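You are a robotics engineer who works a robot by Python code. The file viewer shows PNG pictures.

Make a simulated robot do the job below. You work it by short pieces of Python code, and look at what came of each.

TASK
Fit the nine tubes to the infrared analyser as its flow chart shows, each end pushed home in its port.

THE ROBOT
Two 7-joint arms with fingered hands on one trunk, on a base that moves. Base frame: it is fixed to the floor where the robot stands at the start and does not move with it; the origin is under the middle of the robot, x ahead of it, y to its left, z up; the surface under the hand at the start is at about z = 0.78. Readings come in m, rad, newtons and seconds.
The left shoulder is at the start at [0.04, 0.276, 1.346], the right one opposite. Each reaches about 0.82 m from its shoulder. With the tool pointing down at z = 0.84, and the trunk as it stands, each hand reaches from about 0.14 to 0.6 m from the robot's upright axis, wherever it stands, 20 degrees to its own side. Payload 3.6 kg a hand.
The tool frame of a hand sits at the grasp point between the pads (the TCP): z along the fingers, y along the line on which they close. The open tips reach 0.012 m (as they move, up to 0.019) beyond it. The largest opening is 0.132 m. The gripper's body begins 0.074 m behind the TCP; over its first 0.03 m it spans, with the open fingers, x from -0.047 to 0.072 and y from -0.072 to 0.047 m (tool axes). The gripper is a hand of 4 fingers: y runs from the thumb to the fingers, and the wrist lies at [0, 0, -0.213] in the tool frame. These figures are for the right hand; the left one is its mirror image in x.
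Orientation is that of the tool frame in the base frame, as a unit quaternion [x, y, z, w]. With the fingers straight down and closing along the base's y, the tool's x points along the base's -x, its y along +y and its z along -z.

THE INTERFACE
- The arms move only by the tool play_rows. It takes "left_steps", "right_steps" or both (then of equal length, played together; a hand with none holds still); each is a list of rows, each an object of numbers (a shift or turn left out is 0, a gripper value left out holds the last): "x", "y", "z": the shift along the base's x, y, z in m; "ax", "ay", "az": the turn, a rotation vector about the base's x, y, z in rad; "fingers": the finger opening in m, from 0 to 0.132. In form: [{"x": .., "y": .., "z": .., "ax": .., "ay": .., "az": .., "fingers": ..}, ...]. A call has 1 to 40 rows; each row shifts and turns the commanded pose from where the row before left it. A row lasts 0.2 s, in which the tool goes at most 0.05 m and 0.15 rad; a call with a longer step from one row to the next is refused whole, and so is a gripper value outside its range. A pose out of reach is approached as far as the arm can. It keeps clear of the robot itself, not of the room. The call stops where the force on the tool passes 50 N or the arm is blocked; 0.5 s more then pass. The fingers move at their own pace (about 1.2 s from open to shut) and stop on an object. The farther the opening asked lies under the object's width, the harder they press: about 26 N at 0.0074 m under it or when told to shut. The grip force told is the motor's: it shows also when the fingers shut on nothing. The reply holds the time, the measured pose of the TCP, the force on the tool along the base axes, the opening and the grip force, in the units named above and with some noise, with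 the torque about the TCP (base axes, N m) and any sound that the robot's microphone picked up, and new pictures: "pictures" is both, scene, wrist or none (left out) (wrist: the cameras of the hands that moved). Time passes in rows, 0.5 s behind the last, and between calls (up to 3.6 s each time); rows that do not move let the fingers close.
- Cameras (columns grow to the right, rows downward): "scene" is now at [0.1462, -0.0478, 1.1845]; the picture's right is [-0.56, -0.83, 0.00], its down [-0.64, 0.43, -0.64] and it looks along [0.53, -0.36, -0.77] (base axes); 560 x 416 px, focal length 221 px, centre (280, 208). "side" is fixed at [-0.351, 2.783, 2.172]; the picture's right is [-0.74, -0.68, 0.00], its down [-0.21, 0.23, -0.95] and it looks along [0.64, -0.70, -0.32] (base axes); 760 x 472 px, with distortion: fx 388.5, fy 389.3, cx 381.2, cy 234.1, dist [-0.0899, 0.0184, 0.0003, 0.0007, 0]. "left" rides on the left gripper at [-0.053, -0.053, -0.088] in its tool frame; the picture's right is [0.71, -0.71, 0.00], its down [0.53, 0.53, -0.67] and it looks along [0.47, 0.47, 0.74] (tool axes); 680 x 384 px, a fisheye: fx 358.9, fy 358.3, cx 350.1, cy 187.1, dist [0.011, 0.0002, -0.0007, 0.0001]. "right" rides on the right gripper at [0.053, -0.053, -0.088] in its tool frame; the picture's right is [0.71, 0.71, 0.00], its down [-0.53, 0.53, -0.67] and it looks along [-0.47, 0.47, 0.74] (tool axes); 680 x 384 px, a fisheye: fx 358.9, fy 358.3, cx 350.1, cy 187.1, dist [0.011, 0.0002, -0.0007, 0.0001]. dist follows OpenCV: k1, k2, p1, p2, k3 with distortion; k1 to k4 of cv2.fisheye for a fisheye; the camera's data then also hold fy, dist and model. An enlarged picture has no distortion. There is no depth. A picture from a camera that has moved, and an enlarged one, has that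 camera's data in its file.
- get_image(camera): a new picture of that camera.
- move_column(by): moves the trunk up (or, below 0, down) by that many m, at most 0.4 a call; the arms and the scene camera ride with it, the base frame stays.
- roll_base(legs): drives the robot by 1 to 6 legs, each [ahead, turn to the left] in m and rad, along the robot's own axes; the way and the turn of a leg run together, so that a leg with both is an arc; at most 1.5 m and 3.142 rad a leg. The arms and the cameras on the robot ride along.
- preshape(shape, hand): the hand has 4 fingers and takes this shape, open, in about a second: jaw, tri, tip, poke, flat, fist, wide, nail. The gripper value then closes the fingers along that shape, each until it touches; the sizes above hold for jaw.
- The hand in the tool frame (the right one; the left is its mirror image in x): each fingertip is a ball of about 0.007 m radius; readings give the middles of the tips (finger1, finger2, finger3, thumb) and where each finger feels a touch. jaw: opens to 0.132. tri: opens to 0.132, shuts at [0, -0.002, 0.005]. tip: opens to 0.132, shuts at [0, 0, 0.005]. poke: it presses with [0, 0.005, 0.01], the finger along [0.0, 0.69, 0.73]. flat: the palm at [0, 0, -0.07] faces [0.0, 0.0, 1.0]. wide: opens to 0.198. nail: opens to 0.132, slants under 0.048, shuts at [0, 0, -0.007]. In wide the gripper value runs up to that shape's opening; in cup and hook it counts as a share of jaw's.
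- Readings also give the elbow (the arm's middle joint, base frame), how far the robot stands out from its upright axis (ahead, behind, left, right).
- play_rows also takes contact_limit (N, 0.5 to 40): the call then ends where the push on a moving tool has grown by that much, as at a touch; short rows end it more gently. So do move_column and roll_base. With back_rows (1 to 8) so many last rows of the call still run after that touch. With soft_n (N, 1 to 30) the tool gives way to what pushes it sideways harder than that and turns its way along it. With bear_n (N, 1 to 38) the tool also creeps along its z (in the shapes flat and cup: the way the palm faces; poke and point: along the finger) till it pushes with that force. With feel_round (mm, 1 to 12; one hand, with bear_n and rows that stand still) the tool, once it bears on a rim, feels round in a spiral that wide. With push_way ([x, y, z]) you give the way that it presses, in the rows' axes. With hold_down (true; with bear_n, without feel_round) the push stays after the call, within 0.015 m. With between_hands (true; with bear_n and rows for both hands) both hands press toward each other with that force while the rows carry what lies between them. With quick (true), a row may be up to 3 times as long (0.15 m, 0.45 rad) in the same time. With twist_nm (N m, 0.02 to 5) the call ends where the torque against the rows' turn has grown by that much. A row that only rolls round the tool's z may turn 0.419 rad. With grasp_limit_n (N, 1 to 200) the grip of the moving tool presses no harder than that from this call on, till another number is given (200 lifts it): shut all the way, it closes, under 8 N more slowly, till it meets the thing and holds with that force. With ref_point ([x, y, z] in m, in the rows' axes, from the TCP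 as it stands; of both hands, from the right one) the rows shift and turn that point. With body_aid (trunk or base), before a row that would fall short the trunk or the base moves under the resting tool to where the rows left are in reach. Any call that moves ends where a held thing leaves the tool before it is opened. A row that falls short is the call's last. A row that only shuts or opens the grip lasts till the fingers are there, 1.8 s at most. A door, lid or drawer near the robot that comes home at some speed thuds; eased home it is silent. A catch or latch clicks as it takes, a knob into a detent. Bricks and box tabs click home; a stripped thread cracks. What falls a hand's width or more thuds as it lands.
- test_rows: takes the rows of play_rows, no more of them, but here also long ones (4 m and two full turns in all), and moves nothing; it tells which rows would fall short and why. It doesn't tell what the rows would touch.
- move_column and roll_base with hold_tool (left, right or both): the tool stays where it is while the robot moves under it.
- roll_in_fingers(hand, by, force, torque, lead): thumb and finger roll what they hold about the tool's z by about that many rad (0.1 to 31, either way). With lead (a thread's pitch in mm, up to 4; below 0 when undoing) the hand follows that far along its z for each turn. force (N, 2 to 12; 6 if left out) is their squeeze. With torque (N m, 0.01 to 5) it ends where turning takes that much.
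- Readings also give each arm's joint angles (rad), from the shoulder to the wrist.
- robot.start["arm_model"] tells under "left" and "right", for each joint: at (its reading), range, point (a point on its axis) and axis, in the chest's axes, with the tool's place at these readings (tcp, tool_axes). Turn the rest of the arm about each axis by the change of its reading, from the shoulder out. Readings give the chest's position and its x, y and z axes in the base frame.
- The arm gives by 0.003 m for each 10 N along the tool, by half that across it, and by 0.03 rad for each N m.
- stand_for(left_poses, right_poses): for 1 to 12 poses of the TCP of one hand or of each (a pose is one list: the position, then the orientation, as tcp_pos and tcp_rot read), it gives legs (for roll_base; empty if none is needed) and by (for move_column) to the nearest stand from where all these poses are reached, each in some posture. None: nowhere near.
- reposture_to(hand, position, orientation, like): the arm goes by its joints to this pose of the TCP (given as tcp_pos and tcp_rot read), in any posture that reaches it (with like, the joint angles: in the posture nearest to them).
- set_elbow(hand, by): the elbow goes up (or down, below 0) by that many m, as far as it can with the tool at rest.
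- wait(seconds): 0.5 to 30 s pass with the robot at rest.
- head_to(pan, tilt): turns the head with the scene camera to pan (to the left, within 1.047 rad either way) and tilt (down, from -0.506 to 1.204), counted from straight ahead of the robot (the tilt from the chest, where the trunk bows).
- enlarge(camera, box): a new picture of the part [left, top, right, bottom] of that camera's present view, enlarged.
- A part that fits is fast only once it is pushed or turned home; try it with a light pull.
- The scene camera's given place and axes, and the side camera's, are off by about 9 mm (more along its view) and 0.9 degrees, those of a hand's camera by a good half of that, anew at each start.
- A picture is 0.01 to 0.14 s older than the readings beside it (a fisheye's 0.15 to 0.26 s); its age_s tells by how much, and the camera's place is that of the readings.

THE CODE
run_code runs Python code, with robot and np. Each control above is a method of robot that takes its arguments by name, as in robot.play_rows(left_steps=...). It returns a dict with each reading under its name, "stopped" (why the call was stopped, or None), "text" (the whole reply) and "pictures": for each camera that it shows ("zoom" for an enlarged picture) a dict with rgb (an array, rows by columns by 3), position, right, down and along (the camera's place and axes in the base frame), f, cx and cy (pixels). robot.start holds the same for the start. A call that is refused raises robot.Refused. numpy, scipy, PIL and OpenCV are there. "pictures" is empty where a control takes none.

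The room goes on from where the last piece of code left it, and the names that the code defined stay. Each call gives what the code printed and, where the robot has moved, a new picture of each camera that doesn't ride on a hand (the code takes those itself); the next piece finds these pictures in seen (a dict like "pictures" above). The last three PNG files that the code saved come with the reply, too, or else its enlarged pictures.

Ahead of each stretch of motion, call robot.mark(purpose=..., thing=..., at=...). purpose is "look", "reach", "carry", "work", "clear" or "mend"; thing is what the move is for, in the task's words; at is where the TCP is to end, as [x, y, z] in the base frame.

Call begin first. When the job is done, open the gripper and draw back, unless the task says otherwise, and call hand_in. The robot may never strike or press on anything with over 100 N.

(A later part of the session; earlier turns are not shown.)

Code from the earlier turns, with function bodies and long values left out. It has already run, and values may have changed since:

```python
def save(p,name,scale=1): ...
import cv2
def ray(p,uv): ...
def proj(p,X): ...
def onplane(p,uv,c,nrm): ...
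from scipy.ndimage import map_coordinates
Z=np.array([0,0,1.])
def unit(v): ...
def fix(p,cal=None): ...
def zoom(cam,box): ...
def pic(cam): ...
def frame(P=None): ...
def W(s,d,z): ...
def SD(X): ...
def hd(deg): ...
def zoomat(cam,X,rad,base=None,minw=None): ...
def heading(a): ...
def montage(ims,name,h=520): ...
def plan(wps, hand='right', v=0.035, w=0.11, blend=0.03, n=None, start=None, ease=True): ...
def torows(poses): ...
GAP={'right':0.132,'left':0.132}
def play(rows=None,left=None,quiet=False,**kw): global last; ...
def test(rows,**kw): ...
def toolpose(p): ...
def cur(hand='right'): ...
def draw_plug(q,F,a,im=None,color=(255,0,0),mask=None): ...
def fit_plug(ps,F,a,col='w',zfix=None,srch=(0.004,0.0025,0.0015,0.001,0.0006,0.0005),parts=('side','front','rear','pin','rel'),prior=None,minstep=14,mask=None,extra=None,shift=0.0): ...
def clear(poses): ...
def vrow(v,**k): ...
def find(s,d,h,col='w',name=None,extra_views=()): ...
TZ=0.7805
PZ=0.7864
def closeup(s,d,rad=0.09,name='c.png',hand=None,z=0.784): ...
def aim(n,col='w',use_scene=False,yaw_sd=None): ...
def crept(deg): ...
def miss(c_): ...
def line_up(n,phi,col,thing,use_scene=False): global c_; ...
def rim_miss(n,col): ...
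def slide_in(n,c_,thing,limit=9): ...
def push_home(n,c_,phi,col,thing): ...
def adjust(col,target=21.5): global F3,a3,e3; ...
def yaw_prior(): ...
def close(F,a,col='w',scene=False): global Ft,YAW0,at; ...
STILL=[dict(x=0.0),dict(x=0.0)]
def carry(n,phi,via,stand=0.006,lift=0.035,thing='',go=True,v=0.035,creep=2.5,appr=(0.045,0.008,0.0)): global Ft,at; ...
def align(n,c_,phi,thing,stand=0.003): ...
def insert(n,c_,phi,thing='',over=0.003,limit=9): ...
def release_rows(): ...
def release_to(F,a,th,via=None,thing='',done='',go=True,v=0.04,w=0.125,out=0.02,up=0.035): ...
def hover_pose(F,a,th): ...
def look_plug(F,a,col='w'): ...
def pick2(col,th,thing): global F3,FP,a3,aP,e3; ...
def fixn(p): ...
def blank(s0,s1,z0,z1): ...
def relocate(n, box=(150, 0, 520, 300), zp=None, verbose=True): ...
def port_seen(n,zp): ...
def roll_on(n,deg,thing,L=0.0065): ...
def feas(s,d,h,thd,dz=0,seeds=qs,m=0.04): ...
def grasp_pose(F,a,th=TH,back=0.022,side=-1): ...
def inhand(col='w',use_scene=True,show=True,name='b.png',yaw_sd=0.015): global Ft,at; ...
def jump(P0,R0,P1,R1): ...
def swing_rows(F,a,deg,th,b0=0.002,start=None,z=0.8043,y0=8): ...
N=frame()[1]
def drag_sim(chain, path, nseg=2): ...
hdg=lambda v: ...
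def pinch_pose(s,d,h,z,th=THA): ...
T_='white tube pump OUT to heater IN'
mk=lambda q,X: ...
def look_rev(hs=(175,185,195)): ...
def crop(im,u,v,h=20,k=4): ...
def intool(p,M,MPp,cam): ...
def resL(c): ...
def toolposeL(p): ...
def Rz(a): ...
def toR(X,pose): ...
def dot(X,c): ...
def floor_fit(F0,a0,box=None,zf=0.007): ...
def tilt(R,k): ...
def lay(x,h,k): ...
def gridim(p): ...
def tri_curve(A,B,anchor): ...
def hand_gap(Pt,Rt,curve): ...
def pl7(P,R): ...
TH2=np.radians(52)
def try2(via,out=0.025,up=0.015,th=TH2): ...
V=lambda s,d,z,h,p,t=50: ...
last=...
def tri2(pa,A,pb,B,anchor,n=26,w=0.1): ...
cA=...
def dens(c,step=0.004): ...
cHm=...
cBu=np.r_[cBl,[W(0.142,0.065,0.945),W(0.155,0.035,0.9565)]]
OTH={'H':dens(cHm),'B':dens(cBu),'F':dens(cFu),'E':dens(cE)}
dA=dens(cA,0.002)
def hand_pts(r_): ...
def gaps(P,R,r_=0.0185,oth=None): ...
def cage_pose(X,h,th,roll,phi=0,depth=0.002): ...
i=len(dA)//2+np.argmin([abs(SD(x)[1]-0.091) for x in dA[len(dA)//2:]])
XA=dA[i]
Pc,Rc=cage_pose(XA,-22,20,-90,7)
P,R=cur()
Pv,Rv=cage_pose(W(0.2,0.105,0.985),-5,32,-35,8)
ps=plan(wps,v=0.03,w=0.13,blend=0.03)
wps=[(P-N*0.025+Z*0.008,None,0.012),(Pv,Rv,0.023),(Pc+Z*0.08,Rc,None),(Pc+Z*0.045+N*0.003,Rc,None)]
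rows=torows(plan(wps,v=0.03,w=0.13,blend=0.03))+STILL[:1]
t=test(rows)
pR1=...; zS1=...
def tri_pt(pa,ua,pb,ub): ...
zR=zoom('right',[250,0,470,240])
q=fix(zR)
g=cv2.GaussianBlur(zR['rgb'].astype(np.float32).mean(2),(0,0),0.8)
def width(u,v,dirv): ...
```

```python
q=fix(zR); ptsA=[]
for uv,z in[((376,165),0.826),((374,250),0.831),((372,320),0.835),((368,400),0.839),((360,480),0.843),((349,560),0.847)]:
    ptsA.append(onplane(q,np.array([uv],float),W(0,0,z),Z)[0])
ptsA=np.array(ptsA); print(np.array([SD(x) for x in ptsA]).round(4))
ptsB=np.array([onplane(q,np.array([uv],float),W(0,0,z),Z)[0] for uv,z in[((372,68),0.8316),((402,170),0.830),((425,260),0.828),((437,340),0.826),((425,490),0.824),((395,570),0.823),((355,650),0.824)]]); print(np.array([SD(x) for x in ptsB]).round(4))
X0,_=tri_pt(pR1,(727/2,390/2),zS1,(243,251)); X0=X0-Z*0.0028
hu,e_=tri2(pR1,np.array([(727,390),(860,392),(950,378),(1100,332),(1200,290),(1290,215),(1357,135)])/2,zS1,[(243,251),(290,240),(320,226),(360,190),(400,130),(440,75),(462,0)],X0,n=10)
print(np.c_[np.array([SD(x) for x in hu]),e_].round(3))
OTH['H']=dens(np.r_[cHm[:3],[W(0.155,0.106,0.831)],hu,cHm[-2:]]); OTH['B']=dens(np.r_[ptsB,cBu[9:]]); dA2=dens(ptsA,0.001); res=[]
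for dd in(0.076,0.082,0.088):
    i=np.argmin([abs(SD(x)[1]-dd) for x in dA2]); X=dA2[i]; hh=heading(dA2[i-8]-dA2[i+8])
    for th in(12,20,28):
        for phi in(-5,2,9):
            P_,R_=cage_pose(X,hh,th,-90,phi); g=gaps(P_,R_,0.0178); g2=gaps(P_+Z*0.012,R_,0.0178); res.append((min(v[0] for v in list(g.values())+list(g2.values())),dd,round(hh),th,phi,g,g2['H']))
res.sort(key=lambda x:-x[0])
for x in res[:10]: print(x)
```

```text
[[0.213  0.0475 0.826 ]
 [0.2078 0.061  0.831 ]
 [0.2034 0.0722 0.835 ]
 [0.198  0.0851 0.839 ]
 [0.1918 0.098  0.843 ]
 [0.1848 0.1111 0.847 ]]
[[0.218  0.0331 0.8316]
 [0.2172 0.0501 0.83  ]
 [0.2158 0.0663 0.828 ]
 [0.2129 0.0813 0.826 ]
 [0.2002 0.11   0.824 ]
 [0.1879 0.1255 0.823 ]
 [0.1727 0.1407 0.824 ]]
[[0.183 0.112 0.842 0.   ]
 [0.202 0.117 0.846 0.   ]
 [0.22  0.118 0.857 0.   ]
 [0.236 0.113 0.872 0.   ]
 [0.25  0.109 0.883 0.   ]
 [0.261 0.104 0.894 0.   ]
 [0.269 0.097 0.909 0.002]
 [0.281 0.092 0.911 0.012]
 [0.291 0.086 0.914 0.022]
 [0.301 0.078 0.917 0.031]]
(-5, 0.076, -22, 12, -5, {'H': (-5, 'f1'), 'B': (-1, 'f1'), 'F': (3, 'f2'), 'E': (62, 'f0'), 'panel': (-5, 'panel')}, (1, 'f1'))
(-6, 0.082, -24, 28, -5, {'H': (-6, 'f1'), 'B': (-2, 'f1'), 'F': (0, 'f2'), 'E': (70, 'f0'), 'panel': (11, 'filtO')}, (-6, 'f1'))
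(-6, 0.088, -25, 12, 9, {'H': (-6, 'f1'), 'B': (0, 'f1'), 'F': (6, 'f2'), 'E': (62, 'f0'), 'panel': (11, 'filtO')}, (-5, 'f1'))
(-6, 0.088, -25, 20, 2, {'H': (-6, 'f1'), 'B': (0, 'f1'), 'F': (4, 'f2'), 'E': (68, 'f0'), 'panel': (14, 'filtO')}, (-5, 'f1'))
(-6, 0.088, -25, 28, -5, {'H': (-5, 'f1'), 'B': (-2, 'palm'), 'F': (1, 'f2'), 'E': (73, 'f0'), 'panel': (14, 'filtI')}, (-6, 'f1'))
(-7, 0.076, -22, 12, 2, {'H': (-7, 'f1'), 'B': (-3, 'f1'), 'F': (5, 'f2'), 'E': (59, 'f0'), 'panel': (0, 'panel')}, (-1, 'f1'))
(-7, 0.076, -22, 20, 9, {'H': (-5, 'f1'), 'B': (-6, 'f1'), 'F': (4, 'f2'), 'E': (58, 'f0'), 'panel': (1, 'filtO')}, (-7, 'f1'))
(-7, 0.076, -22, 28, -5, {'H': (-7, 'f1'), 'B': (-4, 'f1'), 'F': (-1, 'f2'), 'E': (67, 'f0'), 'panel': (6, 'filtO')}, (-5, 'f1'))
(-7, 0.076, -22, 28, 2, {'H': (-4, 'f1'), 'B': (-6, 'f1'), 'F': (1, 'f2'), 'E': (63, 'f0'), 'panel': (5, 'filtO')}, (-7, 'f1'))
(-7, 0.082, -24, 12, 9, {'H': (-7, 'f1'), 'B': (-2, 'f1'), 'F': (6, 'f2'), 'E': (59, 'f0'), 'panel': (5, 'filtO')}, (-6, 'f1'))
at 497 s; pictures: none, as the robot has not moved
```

```python
i=np.argmin([abs(SD(x)[1]-0.087) for x in dA2]); X=dA2[i]; hh=heading(dA2[i-8]-dA2[i+8])
Pc,Rc=cage_pose(X,hh,15,-90,1,depth=0.005); print(SD(X),hh,gaps(Pc,Rc,0.0178)); fw=hd(hh)
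wps=[(Pc+Z*0.022+fw*0.005,Rc,None),(Pc+Z*0.008+fw*0.003,Rc,None),(Pc,Rc,None)]
ps=plan(wps,start=toolpose(pR1),v=0.007,w=0.05,blend=0.005,ease=False); rows=torows(ps); t=test(rows); print(len(rows),t,[gaps(p[0],p[1],0.0178)['panel'] for p in ps])
if t.startswith('every') and min(gaps(p[0],p[1],0.0178)['panel'][0] for p in ps)>=3:
    robot.mark(purpose='mend',thing=T_+' (its plug slipped into the loops)',at=Pc.tolist())
    r=play(rows,contact_limit=3); print(r['right_fingertips'])
    save(zoom('right',[250,40,470,260])['rgb'],'b.png'); save(zoomat('scene',W(0.2,0.1,0.84),0.05)['rgb'],'a.png')
```

```text
[0.197  0.0872 0.8397] -24.753815473169027 {'H': (-6, 'f1'), 'B': (-2, 'f1'), 'F': (2, 'f2'), 'E': (65, 'f0'), 'panel': (10, 'filtO')}
8 every row is in reach [(16, 'pumpI'), (17, 'pumpI'), (15, 'pumpI'), (14, 'pumpI'), (15, 'knob'), (13, 'panel'), (14, 'panel'), (12, 'filtO'), (10, 'filtO')]
t 499.8 stop None sdz [0.1987 0.0876 0.8408] F [0.3, -1.4, 1.4] T [0.01, 0.03, 0.03] gap 0.0227 grip 0.1 q [1.501, 0.695, -2.171, 1.681, 1.138, -0.778, -1.714]
["right joints allow a turn about the tool's z of: [6.283, -1.396]"]
[[0.0173, 0.0001, 0.0049], [-0.0004, 0.0169, 0.0052], [-0.0178, -0.0004, 0.0061], [0.0, -0.0175, 0.0052]]
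at 500 s; pictures: scene, side, b.png, a.png
```

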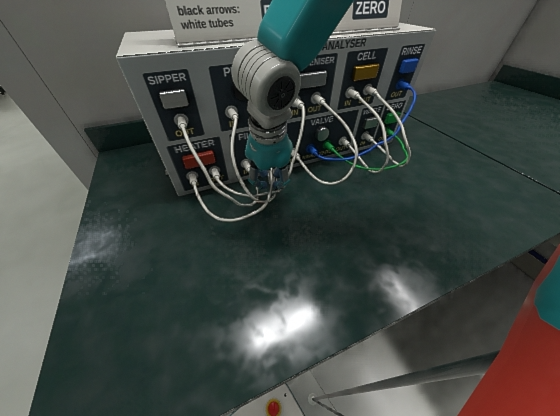

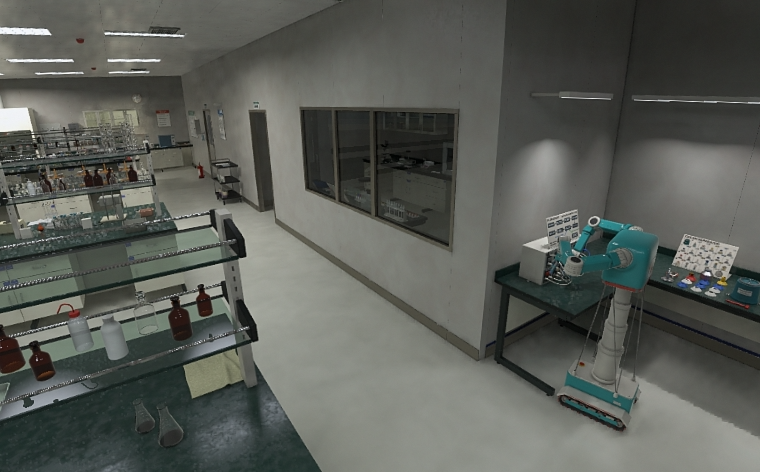

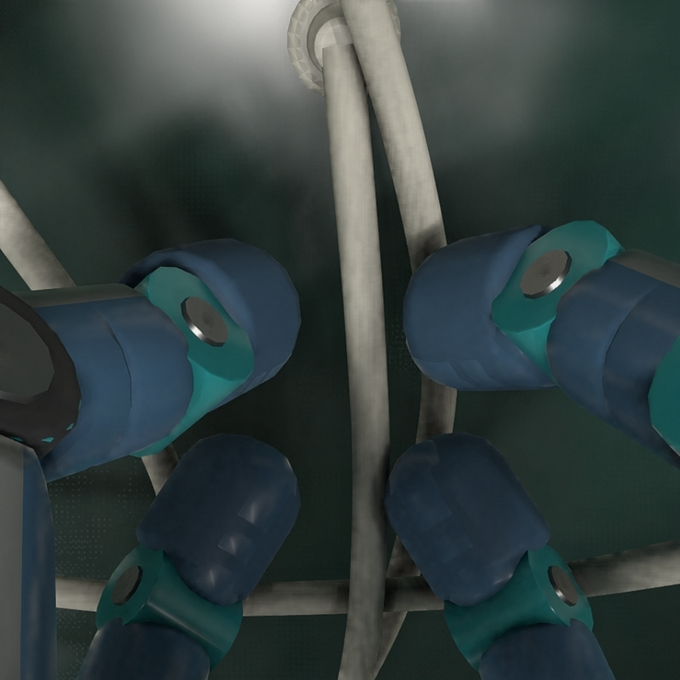

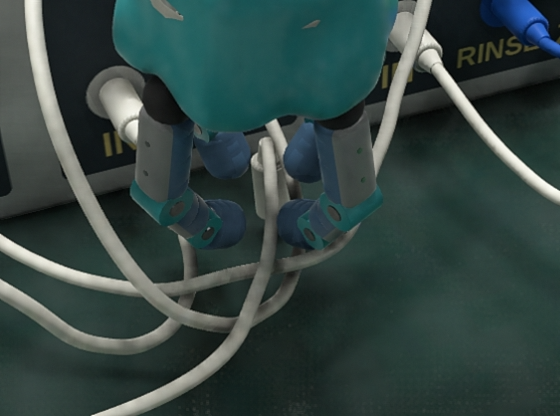

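```python
zR=zoom('right',[250,40,470,260]); zS2=zoomat('scene',W(0.2,0.1,0.84),0.05); q=fix(zR); P,R=toolpose(zR)
X,e=tri_pt(zR,(366,597),zS2,(264,268)); print('cross',SD(X).round(4),e)
g=cv2.GaussianBlur(zR['rgb'].astype(np.float32).mean(2),(0,0),0.8)
def width2(v,u0,u1):
    prof=g[v-2:v+3].mean(0); d=np.gradient(prof); i0=u0-8+d[u0-8:u0+9].argmax(); i1=u1-8+d[u1-8:u1+9].argmin()
    def sub(i): w=np.abs(d[i-2:i+3]); return (w*np.arange(i-2,i+3)).sum()/w.sum()
    r_=ray(q,np.array([[sub(i0),v],[sub(i1),v]])); r_/=np.linalg.norm(r_,axis=1)[:,None]; return np.arccos(r_[0]@r_[1]),unit(r_.mean(0))
a_,r_=width2(170,391,432); Xb=q['position']+r_*((0.828-q['position'][2])/r_[2]); D=a_*np.linalg.norm(Xb-q['position'])*np.cos(0.2); print('B at',SD(Xb).round(4),'dia',D)
for v,u0,u1 in[(120,328,370),(200,335,377),(260,341,382),(320,345,386),(390,350,389),(430,352,390)]:
    a_,r_=width2(v,u0,u1); X=q['position']+r_*D/a_; print(v,SD(X).round(4),(R.T@(X-P)*1000).round(1))
print([SD(P+R@np.array(t_)).round(4) for t_ in last['right_fingertips']])
```

```text
cross [0.1884 0.1163 0.8282] 0.0008018106717358917
B at [0.2172 0.0629 0.828 ] dia 0.00485506385025633
120 [0.2123 0.0554 0.8221] [ 19.7 -19.9  26.5]
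200 [0.2097 0.0636 0.8271] [ 15.4 -14.4  19.5]
260 [0.2075 0.0701 0.8291] [11.6 -9.6 15.8]
320 [0.2051 0.0768 0.8308] [ 7.5 -4.6 12.3]
390 [0.202  0.0854 0.8313] [1.9 2.  9.3]
430 [0.2001 0.0907 0.8314] [-1.6  6.1  7.8]
[array([0.2153, 0.0797, 0.8387]), array([0.2049, 0.1008, 0.832 ]), array([0.1826, 0.0905, 0.8315]), array([0.1929, 0.0693, 0.8389])]
at 500 s; pictures: 1112_zoom.png, 1114_zoom.png
```

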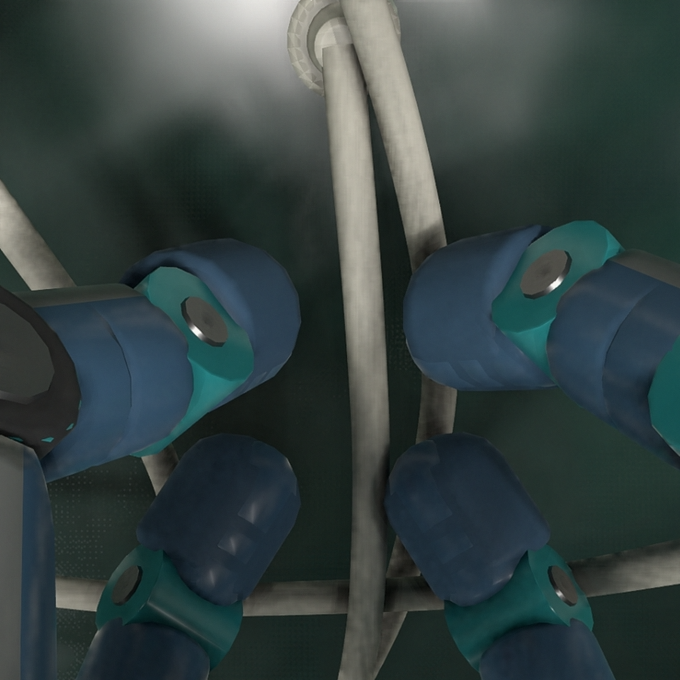

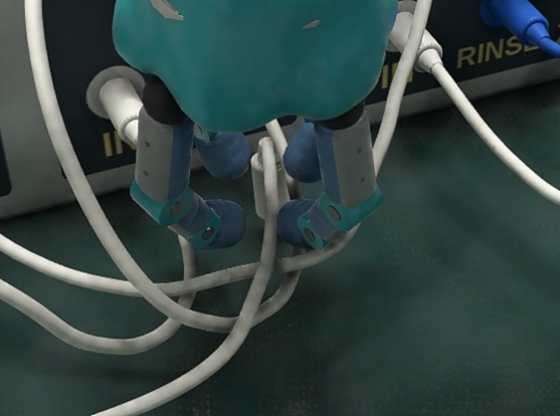

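```python
lf=np.cross(Z,fw); d=-Z*0.0075+fw*0.002+lf*0.0003
r=play([vrow(d/2)]*2,contact_limit=3)
zR=zoom('right',[250,40,470,260]); zS2=zoomat('scene',W(0.2,0.1,0.83),0.05); q=fix(zR); P,R=toolpose(zR); save(gridim(zR),'b.png'); save(gridim(zS2),'a.png')
g=cv2.GaussianBlur(zR['rgb'].astype(np.float32).mean(2),(0,0),0.8)
for v in(260,320,390,430): print(v,np.round(g[v,310:420:3]).astype(int))
```

```text
t 500.7 stop None sdz [0.1986 0.0868 0.8335] F [1.2, -1.7, 2.0] T [-0.03, 0.09, 0.03] gap 0.0232 grip 0.1 q [1.485, 0.686, -2.173, 1.662, 1.134, -0.771, -1.716]
["right joints allow a turn about the tool's z of: [6.283, -1.396]"]
260 [ 48  46  47  47  47  46  45  45  46  64 123 151 171 180 189 194 196 193 190 182 172 155 138 112  32  31  30  28  28  28  28  26  69  76  70  63  53]
320 [ 28  29  29  32  33  34  35  34  32  34  33  42 129 155 170 178 185 186 189 188 182 174 155 135 114  82  24  25  24  24  24  53  67  72  76  78  78]
390 [ 33  33  31  34  32  34  32  33  33  32  31  31  30  30  85 101 114 123 128 134 142 146 152 143 134 133 131  87  30  31  31  30  29  29  30  31  46]
430 [ 34  35  35  35  36  36  36  36  36  36  36  34  34  33  34  62  78  90 102 110 112 114 122 129 129 125 121 112  51  28  28  28  28  28  28  48  41]
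at 501 s; pictures: scene, side, b.png, a.png
```

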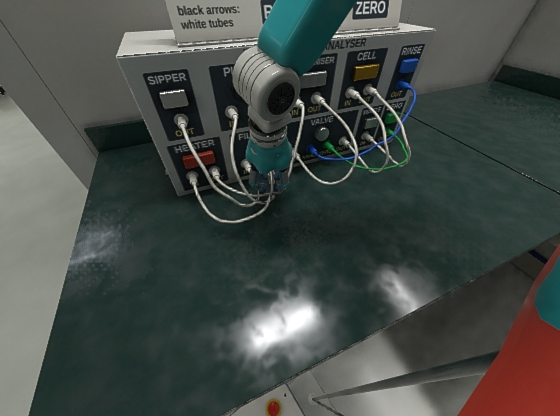

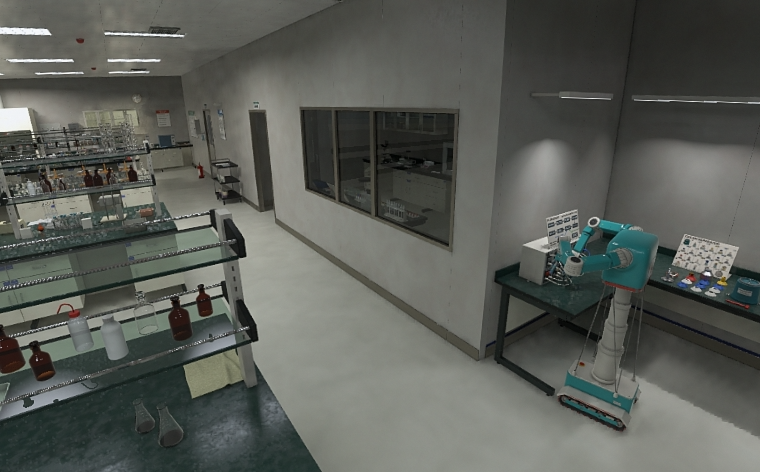

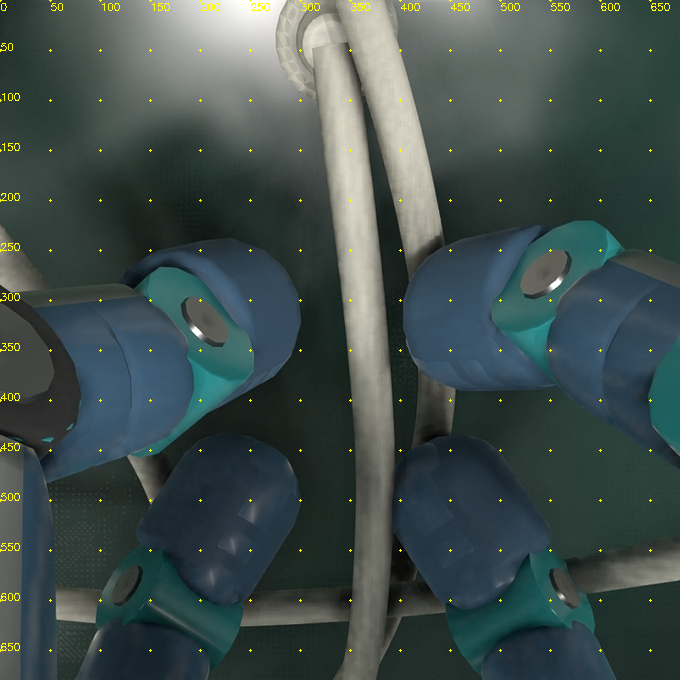

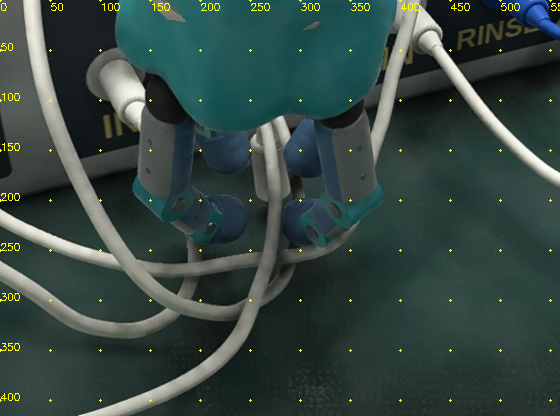

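```python
r=play([dict(fingers=0.0)],grasp_limit_n=12); print(r['right_fingertips']); i1=zoom('right',[250,40,470,260])['rgb']
r=play([vrow(Z*0.005-lf*0.0)]*3,contact_limit=4); print(r['right_fingertips'])
montage([i1,zoom('right',[250,40,470,260])['rgb']],'b.png',650); save(zoomat('scene',W(0.2,0.1,0.84),0.055)['rgb'],'a.png')
```

```text
t 502.2 stop None sdz [0.1994 0.0869 0.8342] F [0.7, 0.4, 0.7] T [-0.03, 0.04, 0.02] gap 0.0 grip 0.0 q [1.485, 0.684, -2.173, 1.662, 1.131, -0.771, -1.712]
['right_mean force: [0.79, -0.69, 1.22]', "right joints allow a turn about the tool's z of: [6.283, -1.396]"]
[[0.0099, -0.0001, 0.009], [-0.0001, 0.009, 0.0104], [-0.011, 0.0003, 0.0094], [0.0, -0.0076, 0.0074]]
t 504.0 stop None sdz [0.1995 0.0859 0.8485] F [-0.5, 0.0, 0.1] T [-0.01, -0.01, 0.02] gap 0.0 grip 12.3 q [1.517, 0.71, -2.168, 1.696, 1.15, -0.785, -1.723]
["right joints allow a turn about the tool's z of: [6.283, -1.396]"]
[[0.0043, -0.0006, 0.0055], [-0.0006, 0.0065, 0.01], [-0.0086, -0.0005, 0.0086], [-0.0006, -0.0017, 0.0049]]
at 504 s; pictures: scene, side, b.png, a.png
```

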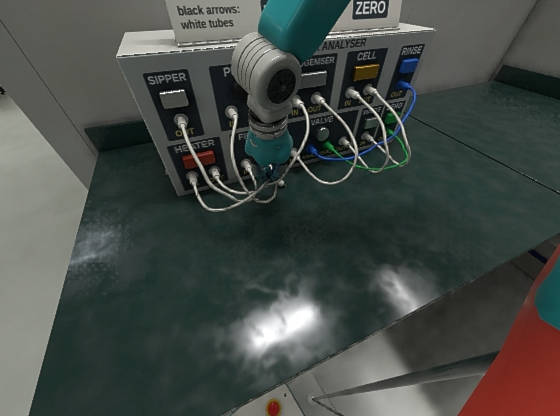

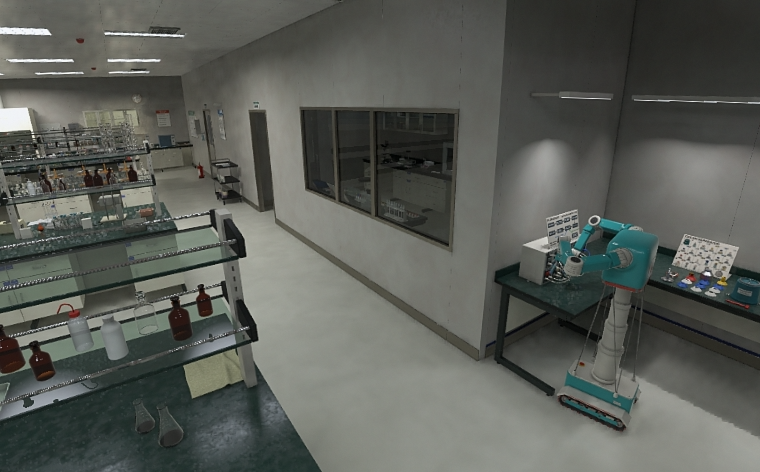

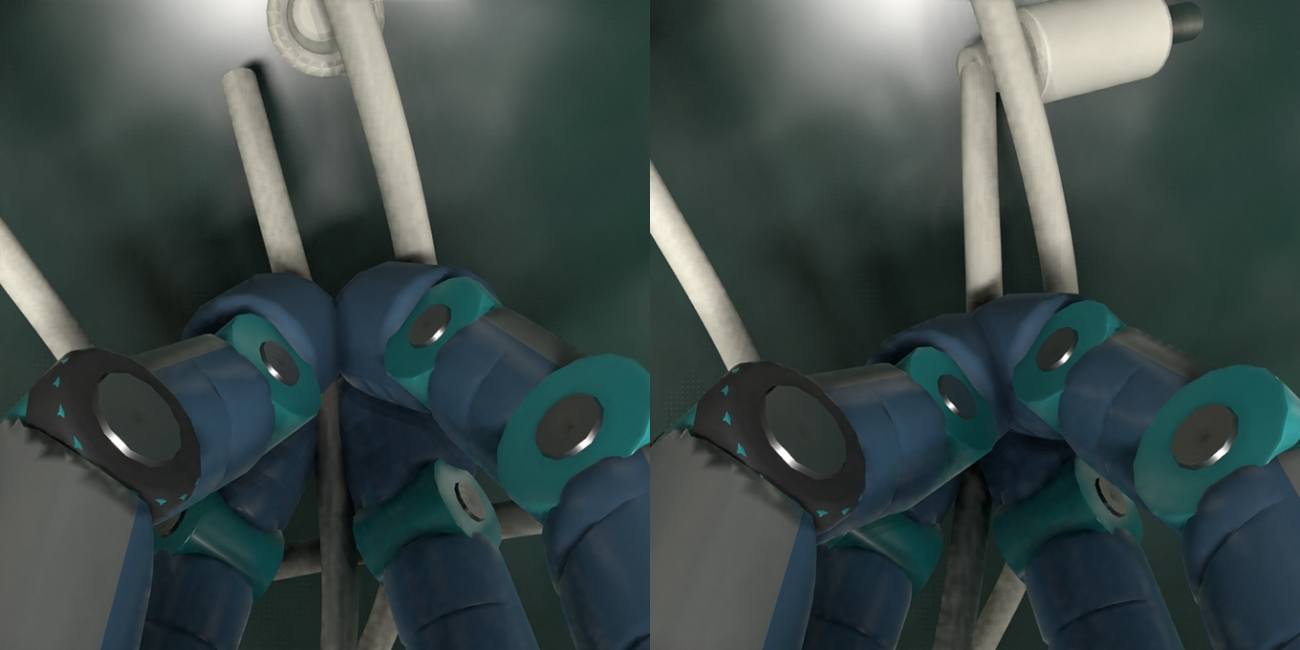

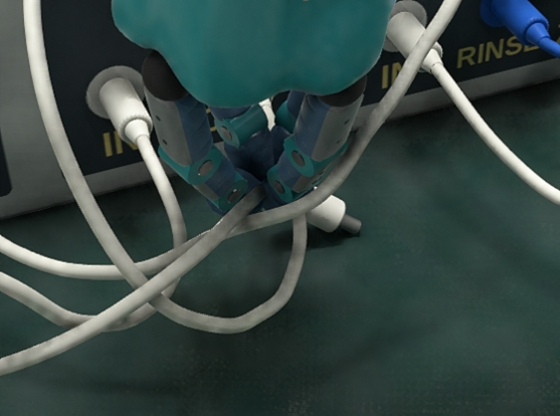

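```python
P,R=cur(); d1=Z*0.05-frame()[2]*0.006-N*0.004
print([gaps(P+d1*k,R,0.006)['panel'] for k in(0.3,0.6,1)])
robot.mark(purpose='mend',thing=T_+' (lift its plug out of the loops)',at=(P+d1).tolist())
r=play([vrow(d1/8)]*8,contact_limit=4); print(r['right_fingertips'])
save(pic('right')['rgb'],'b.png'); save(zoomat('scene',W(0.2,0.1,0.86),0.07)['rgb'],'a.png')
```

```text
[(15, 'knob'), (10, 'pumpI'), (11, 'pumpI')]
t 506.6 stop None sdz [0.1941 0.0907 0.8973] F [0.1, 0.3, 0.1] T [0.01, 0.01, 0.01] gap 0.0 grip 11.6 q [1.621, 0.775, -2.145, 1.81, 1.218, -0.843, -1.744]
["right joints allow a turn about the tool's z of: [6.283, -1.396]"]
[[0.0043, -0.0006, 0.0055], [-0.0006, 0.0065, 0.01], [-0.0086, -0.0005, 0.0086], [-0.0006, -0.0017, 0.0049]]
at 507 s; pictures: scene, side, b.png, a.png
```

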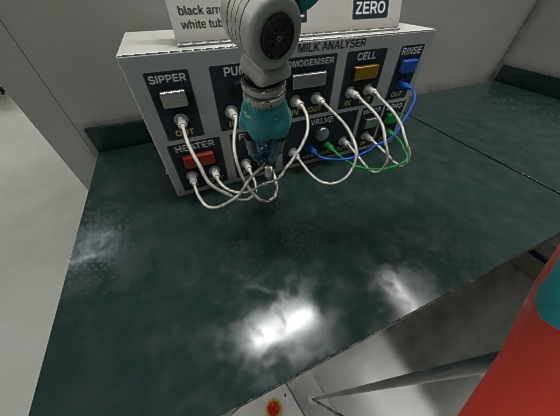

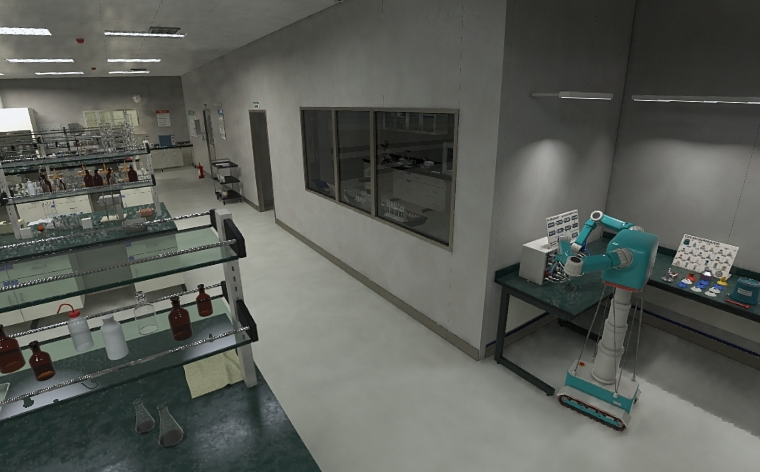

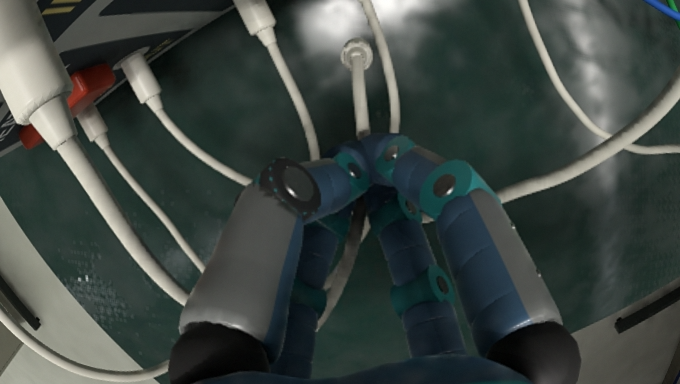

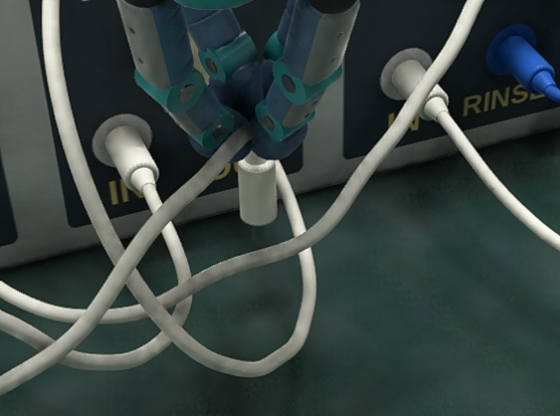

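```python
def tipspose(s,d,z,h,th=15): return cage_pose(W(s,d,z),h,th,-90,0,depth=0.0)+(None,)
wps=[tipspose(0.196,0.102,0.945,-27),tipspose(0.2,0.18,0.95,-62),tipspose(0.198,0.245,0.915,-98),tipspose(0.195,0.255,0.875,-100)]
ps=plan(wps,v=0.022,w=0.11,blend=0.03); rows=torows(ps); t=test(rows); print(len(rows),t,[gaps(p[0],p[1],0.006)['panel'][0] for p in ps],min(gaps(p[0],p[1],0.006)['E'][0] for p in ps),min(gaps(p[0],p[1],0.006)['H'][0] for p in ps))
Pg,Rg=grasp_pose(W(0.235,0.265,PZ),hd(-100),TH2,0.0215); print(test(rows+[jump(ps[-1][0],ps[-1][1],Pg,Rg)]))
if t.startswith('every'):
    robot.mark(purpose='mend',thing=T_+' (lay its plug on the open table)',at=ps[-1][0].tolist())
    r=play(rows); print(r['right_fingertips'])
    save(pic('right')['rgb'],'b.png'); save(zoomat('scene',W(0.2,0.24,0.85),0.1)['rgb'],'a.png')
```

```text
17 every row is in reach [13, 11, 17, 26, 37, 50, 62, 74, 86, 98, 109, 118, 125, 134, 124, 112, 97, 90] 106 36
every row is in reach
t 510.4 stop None sdz [0.1937 0.2535 0.8813] F [-0.9, 0.7, 0.2] T [0.01, 0.02, -0.02] gap 0.0 grip 12.1 q [1.538, 0.677, -2.059, 2.058, 1.388, -1.077, -0.274]
["right joints allow a turn about the tool's z of: [3.316, -2.793]"]
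[[0.0043, -0.0006, 0.0055], [0.0004, 0.0056, 0.0094], [-0.0099, 0.0004, 0.009], [-0.0006, -0.0017, 0.0049]]
at 511 s; pictures: scene, side, b.png, a.png
```

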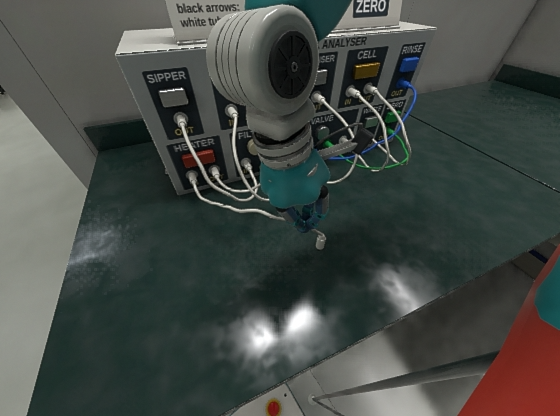

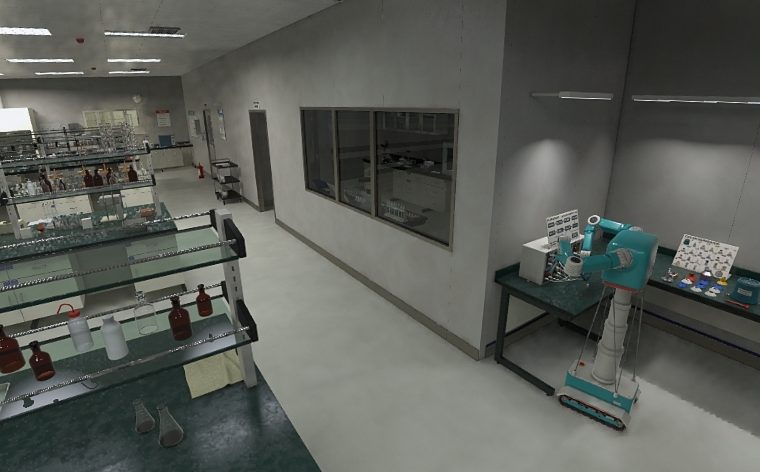

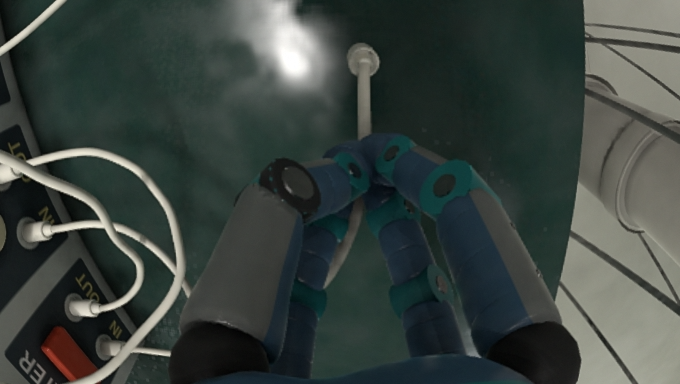

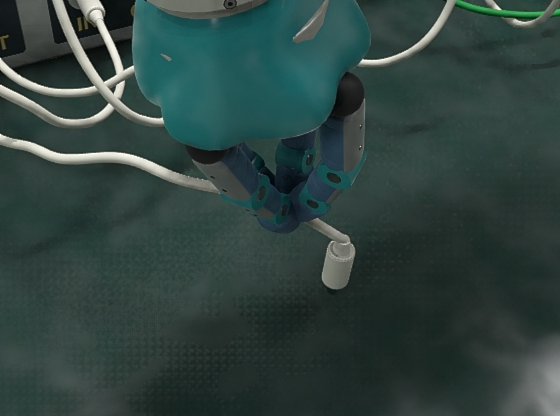

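```python
zS3=zoomat('scene',W(0.2,0.24,0.85),0.1); pR3=pic('right'); Xb,e=tri_pt(pR3,(363,62),zS3,(346,239)); P,R=cur(); print(SD(Xb).round(4),e,SD(P).round(4))
fw=hd(-102); dz0=Xb[2]-(TZ+0.0457); print(dz0)
pts=[P-Z*(dz0-0.004)+fw*0.002]+[P-Z*dz0-fw*(0.0457*np.sin(a_))-Z*(0.0457*(1-np.cos(a_))+0.001) for a_ in np.radians([15,35,55,72])]
print(np.array([SD(x) for x in pts]).round(3))
ps=plan([(x,R,None) for x in pts],v=0.009,blend=0.004,ease=False); rows=torows(ps); t=test(rows); print(len(rows),t,clear(ps),min(min(v[0] for v in gaps(p[0],p[1],0.006).values()) for p in ps))
if t.startswith('every') and e<0.006:
    robot.mark(purpose='mend',thing=T_+' (lay its plug on the open table)',at=ps[-1][0].tolist())
    r=play(rows); save(pic('right')['rgb'],'b.png'); save(zoomat('scene',W(0.19,0.25,0.8),0.08)['rgb'],'a.png')
```

```text
[0.227  0.261  0.8367] 0.0008388579290862414 [0.1934 0.254  0.8805]
0.010544221217864247
[[0.195 0.254 0.874]
 [0.182 0.251 0.867]
 [0.168 0.249 0.861]
 [0.157 0.246 0.85 ]
 [0.151 0.245 0.837]]
8 every row is in reach ('panel', (0.179, 'joint', 8), 'table', (0.073, 'kn2', 8)) 47
t 513.4 stop None sdz [0.1495 0.2448 0.8365] F [0.5, 0.1, -0.5] T [0.0, 0.0, 0.01] gap 0.0 grip 11.8 q [1.447, 0.513, -2.028, 1.834, 1.407, -1.073, -0.319]
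["right joints allow a turn about the tool's z of: [3.84, -2.618]"]
at 514 s; pictures: scene, side, b.png, a.png
```

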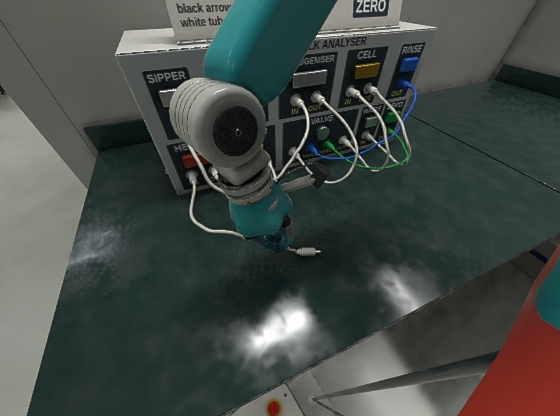

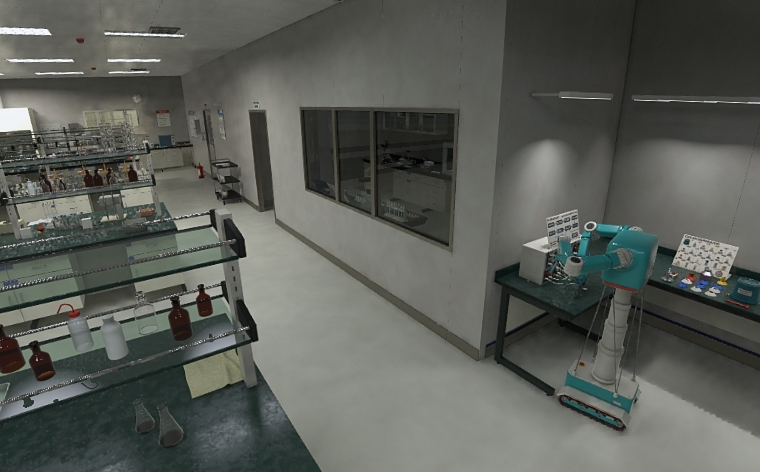

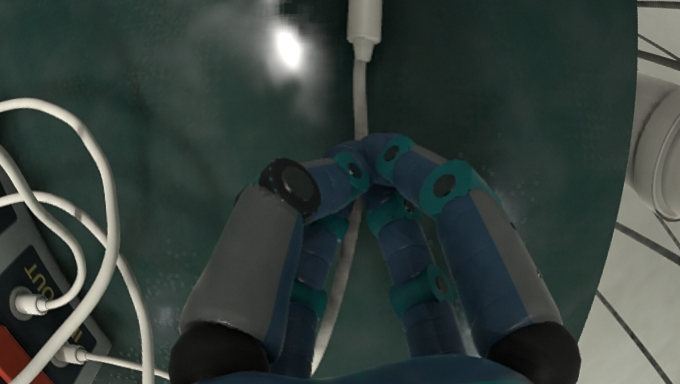

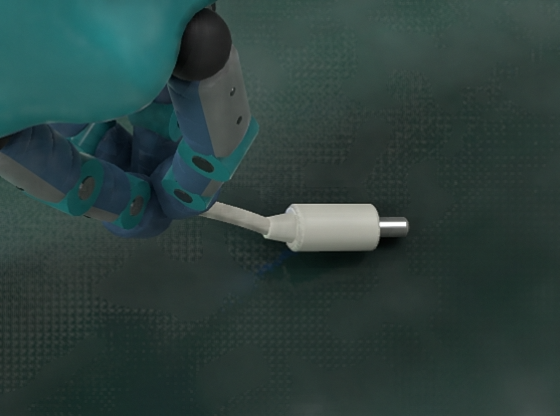

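```python
P,R=cur(); P1=P-fw*0.012-Z*0.02
rows=[vrow((P1-P)/2)]*2+[dict(fingers=0.029),dict(x=0.0)]
robot.mark(purpose='mend',thing=T_+' (lay its plug on the open table)',at=P1.tolist())
r=play(rows,grasp_limit_n=200); print(r['right_fingertips'])
save(pic('right')['rgb'],'b.png'); closeup(0.17,0.25,0.1,'c.png')
```

```text
t 515.3 stop None sdz [0.1401 0.2438 0.8151] F [-0.2, 0.6, -0.2] T [0.0, 0.02, 0.02] gap 0.0307 grip 0.1 q [1.431, 0.457, -2.044, 1.761, 1.419, -1.051, -0.333]
['right_mean force: [-0.18, -0.21, -0.02]', "right joints allow a turn about the tool's z of: [3.84, -2.618]"]
[[0.0223, 0.0001, 0.0048], [0.0007, 0.0213, 0.0053], [-0.022, -0.0002, 0.005], [0.0001, -0.0218, 0.0052]]
at 515 s; pictures: scene, side, b.png, c.png
```

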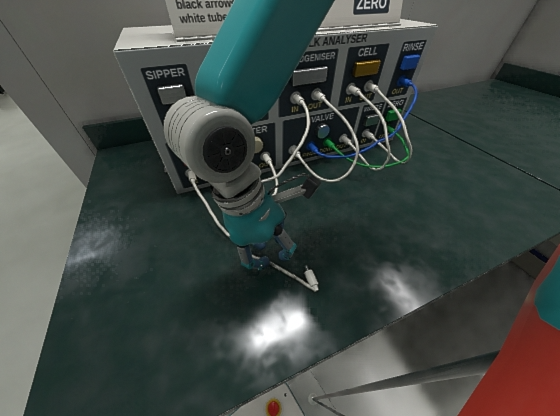

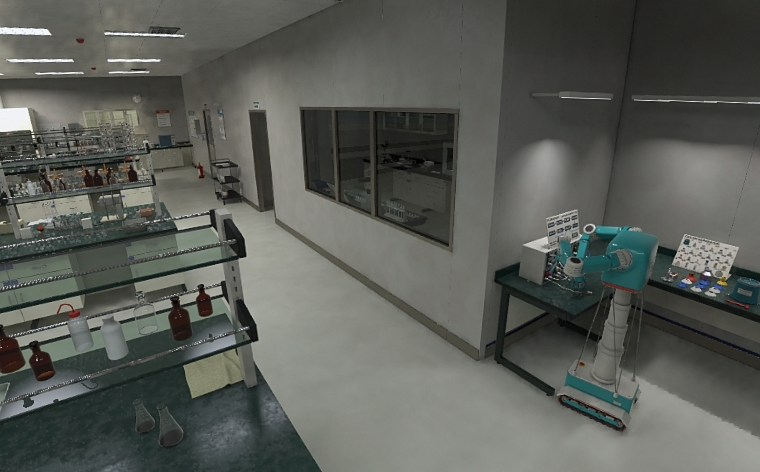

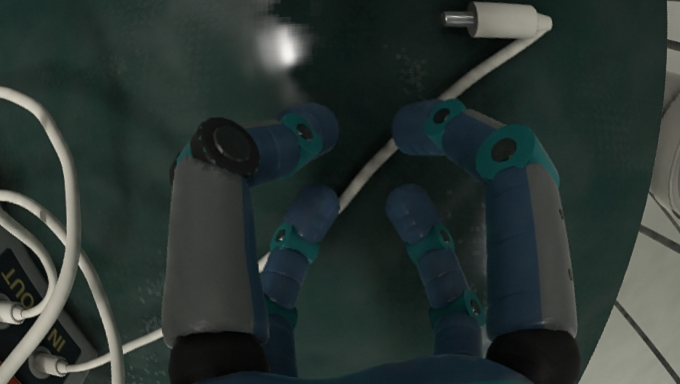

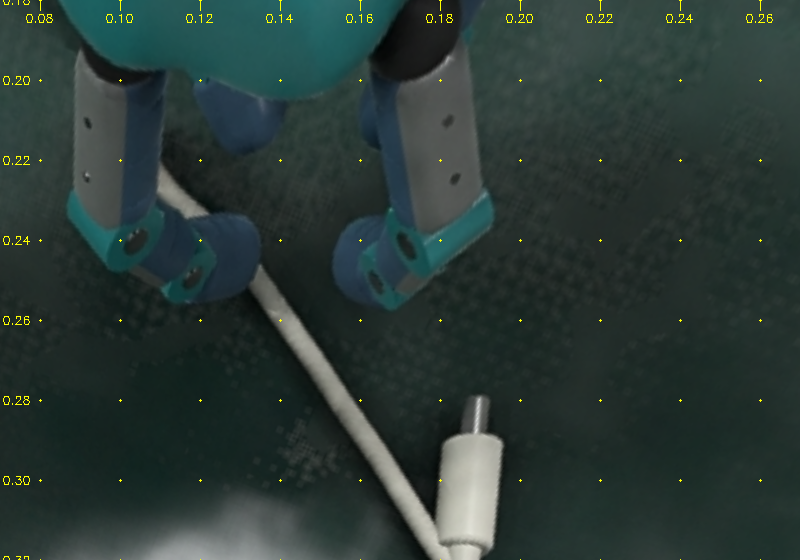

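```python
FP,aP=find(0.188,0.292,-3,'w',name='a.png'); zr=zoomat('right',FP-aP*0.012,0.035)
if zr is not None:
    F_,a_,inl=fit_plug([zr],FP,aP,col='w',prior=(0.005,0.1),extra=lambda F_,a_:[(F_[2]-PZ-0.0008)/0.0006,a_[2]/0.02]); print(SD(F_),heading(a_),inl); save(draw_plug(fix(zr),F_,a_),'b.png')
    if inl[0][0]>30: FP,aP=F_,unit([a_[0],a_[1],0])
P,R=toolpose(pic('right')); tips=[P+R@np.array(t_) for t_ in last['right_fingertips']]; print([SD(t_).round(4) for t_ in tips])
J=FP-aP*0.0345; h0=heading(aP); print(SD(J),h0)
q=fix(pic('right')); print([SD(onplane(q,np.array([uv],float),W(0,0,TZ+0.003),Z)[0]).round(4) for uv in[(520,45),(460,88),(380,160),(345,200)]])
```

```text
plug at [0.1873 0.2925 0.7864] heading -5.5 [(81, 88)]
[0.187  0.2939 0.7878] -5.39047585876952 [(78, 90)]
[array([0.1537, 0.2619, 0.8152]), array([0.125 , 0.2566, 0.807 ]), array([0.1295, 0.2257, 0.8069]), array([0.1589, 0.2312, 0.8147])]
[0.1838 0.3283 0.7878] -5.39047585876952
[array([0.1749, 0.3158, 0.7835]), array([0.1591, 0.2875, 0.7835]), array([0.1325, 0.2502, 0.7835]), array([0.1157, 0.2319, 0.7835])]
at 515 s; pictures: a.png, b.png
```

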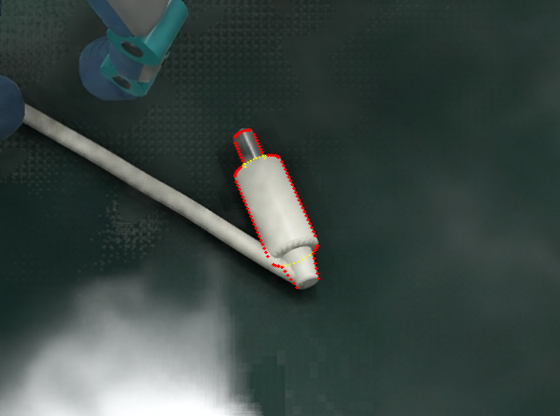

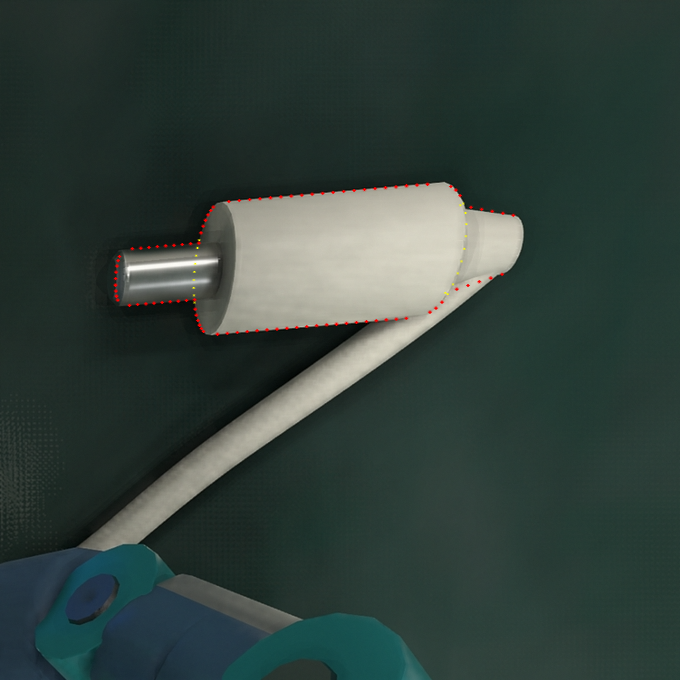

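```python
off=P-tips[1]; zt=TZ+0.0088
def pusher(h,r_=0.0415,l_=0.0102,z=zt): X=J+hd(h)*r_+np.cross(Z,hd(h))*l_; X[2]=z; return X+off
p0=pusher(h0,0.045,0.0145); print(SD(p0-off))
wps=[(p0+Z*0.016-hd(-90)*0.004,R,None),(p0+Z*0.002,R,None),(pusher(h0,0.043,0.012),R,None)]
ps=plan(wps,start=(P,R),v=0.016,blend=0.008,ease=False)+[(pusher(h),R,GAP['right']) for h in np.linspace(h0-8,-113,9)]
rows=torows(ps); t=test(rows); print(len(rows),t)
if t.startswith('every'):
    robot.mark(purpose='mend',thing=T_+' (turn its plug in line)',at=ps[-1][0].tolist())
    r=play(rows); save(pic('right')['rgb'],'b.png'); closeup(0.2,0.31,0.08,'c.png')
```

```text
[0.1736 0.2821 0.7893]
14 every row is in reach
t 518.6 stop None sdz [0.2393 0.3232 0.7993] F [0.6, -0.5, 2.6] T [0.05, 0.03, -0.02] gap 0.0309 grip 0.1 q [1.326, 0.623, -2.206, 2.107, 1.025, -1.031, -0.009]
['right_touch: [-, [0.0004, 0.0353, 0.0013], -, -]', "right joints allow a turn about the tool's z of: [4.014, -3.316]"]
at 519 s; pictures: scene, side, b.png, c.png
```

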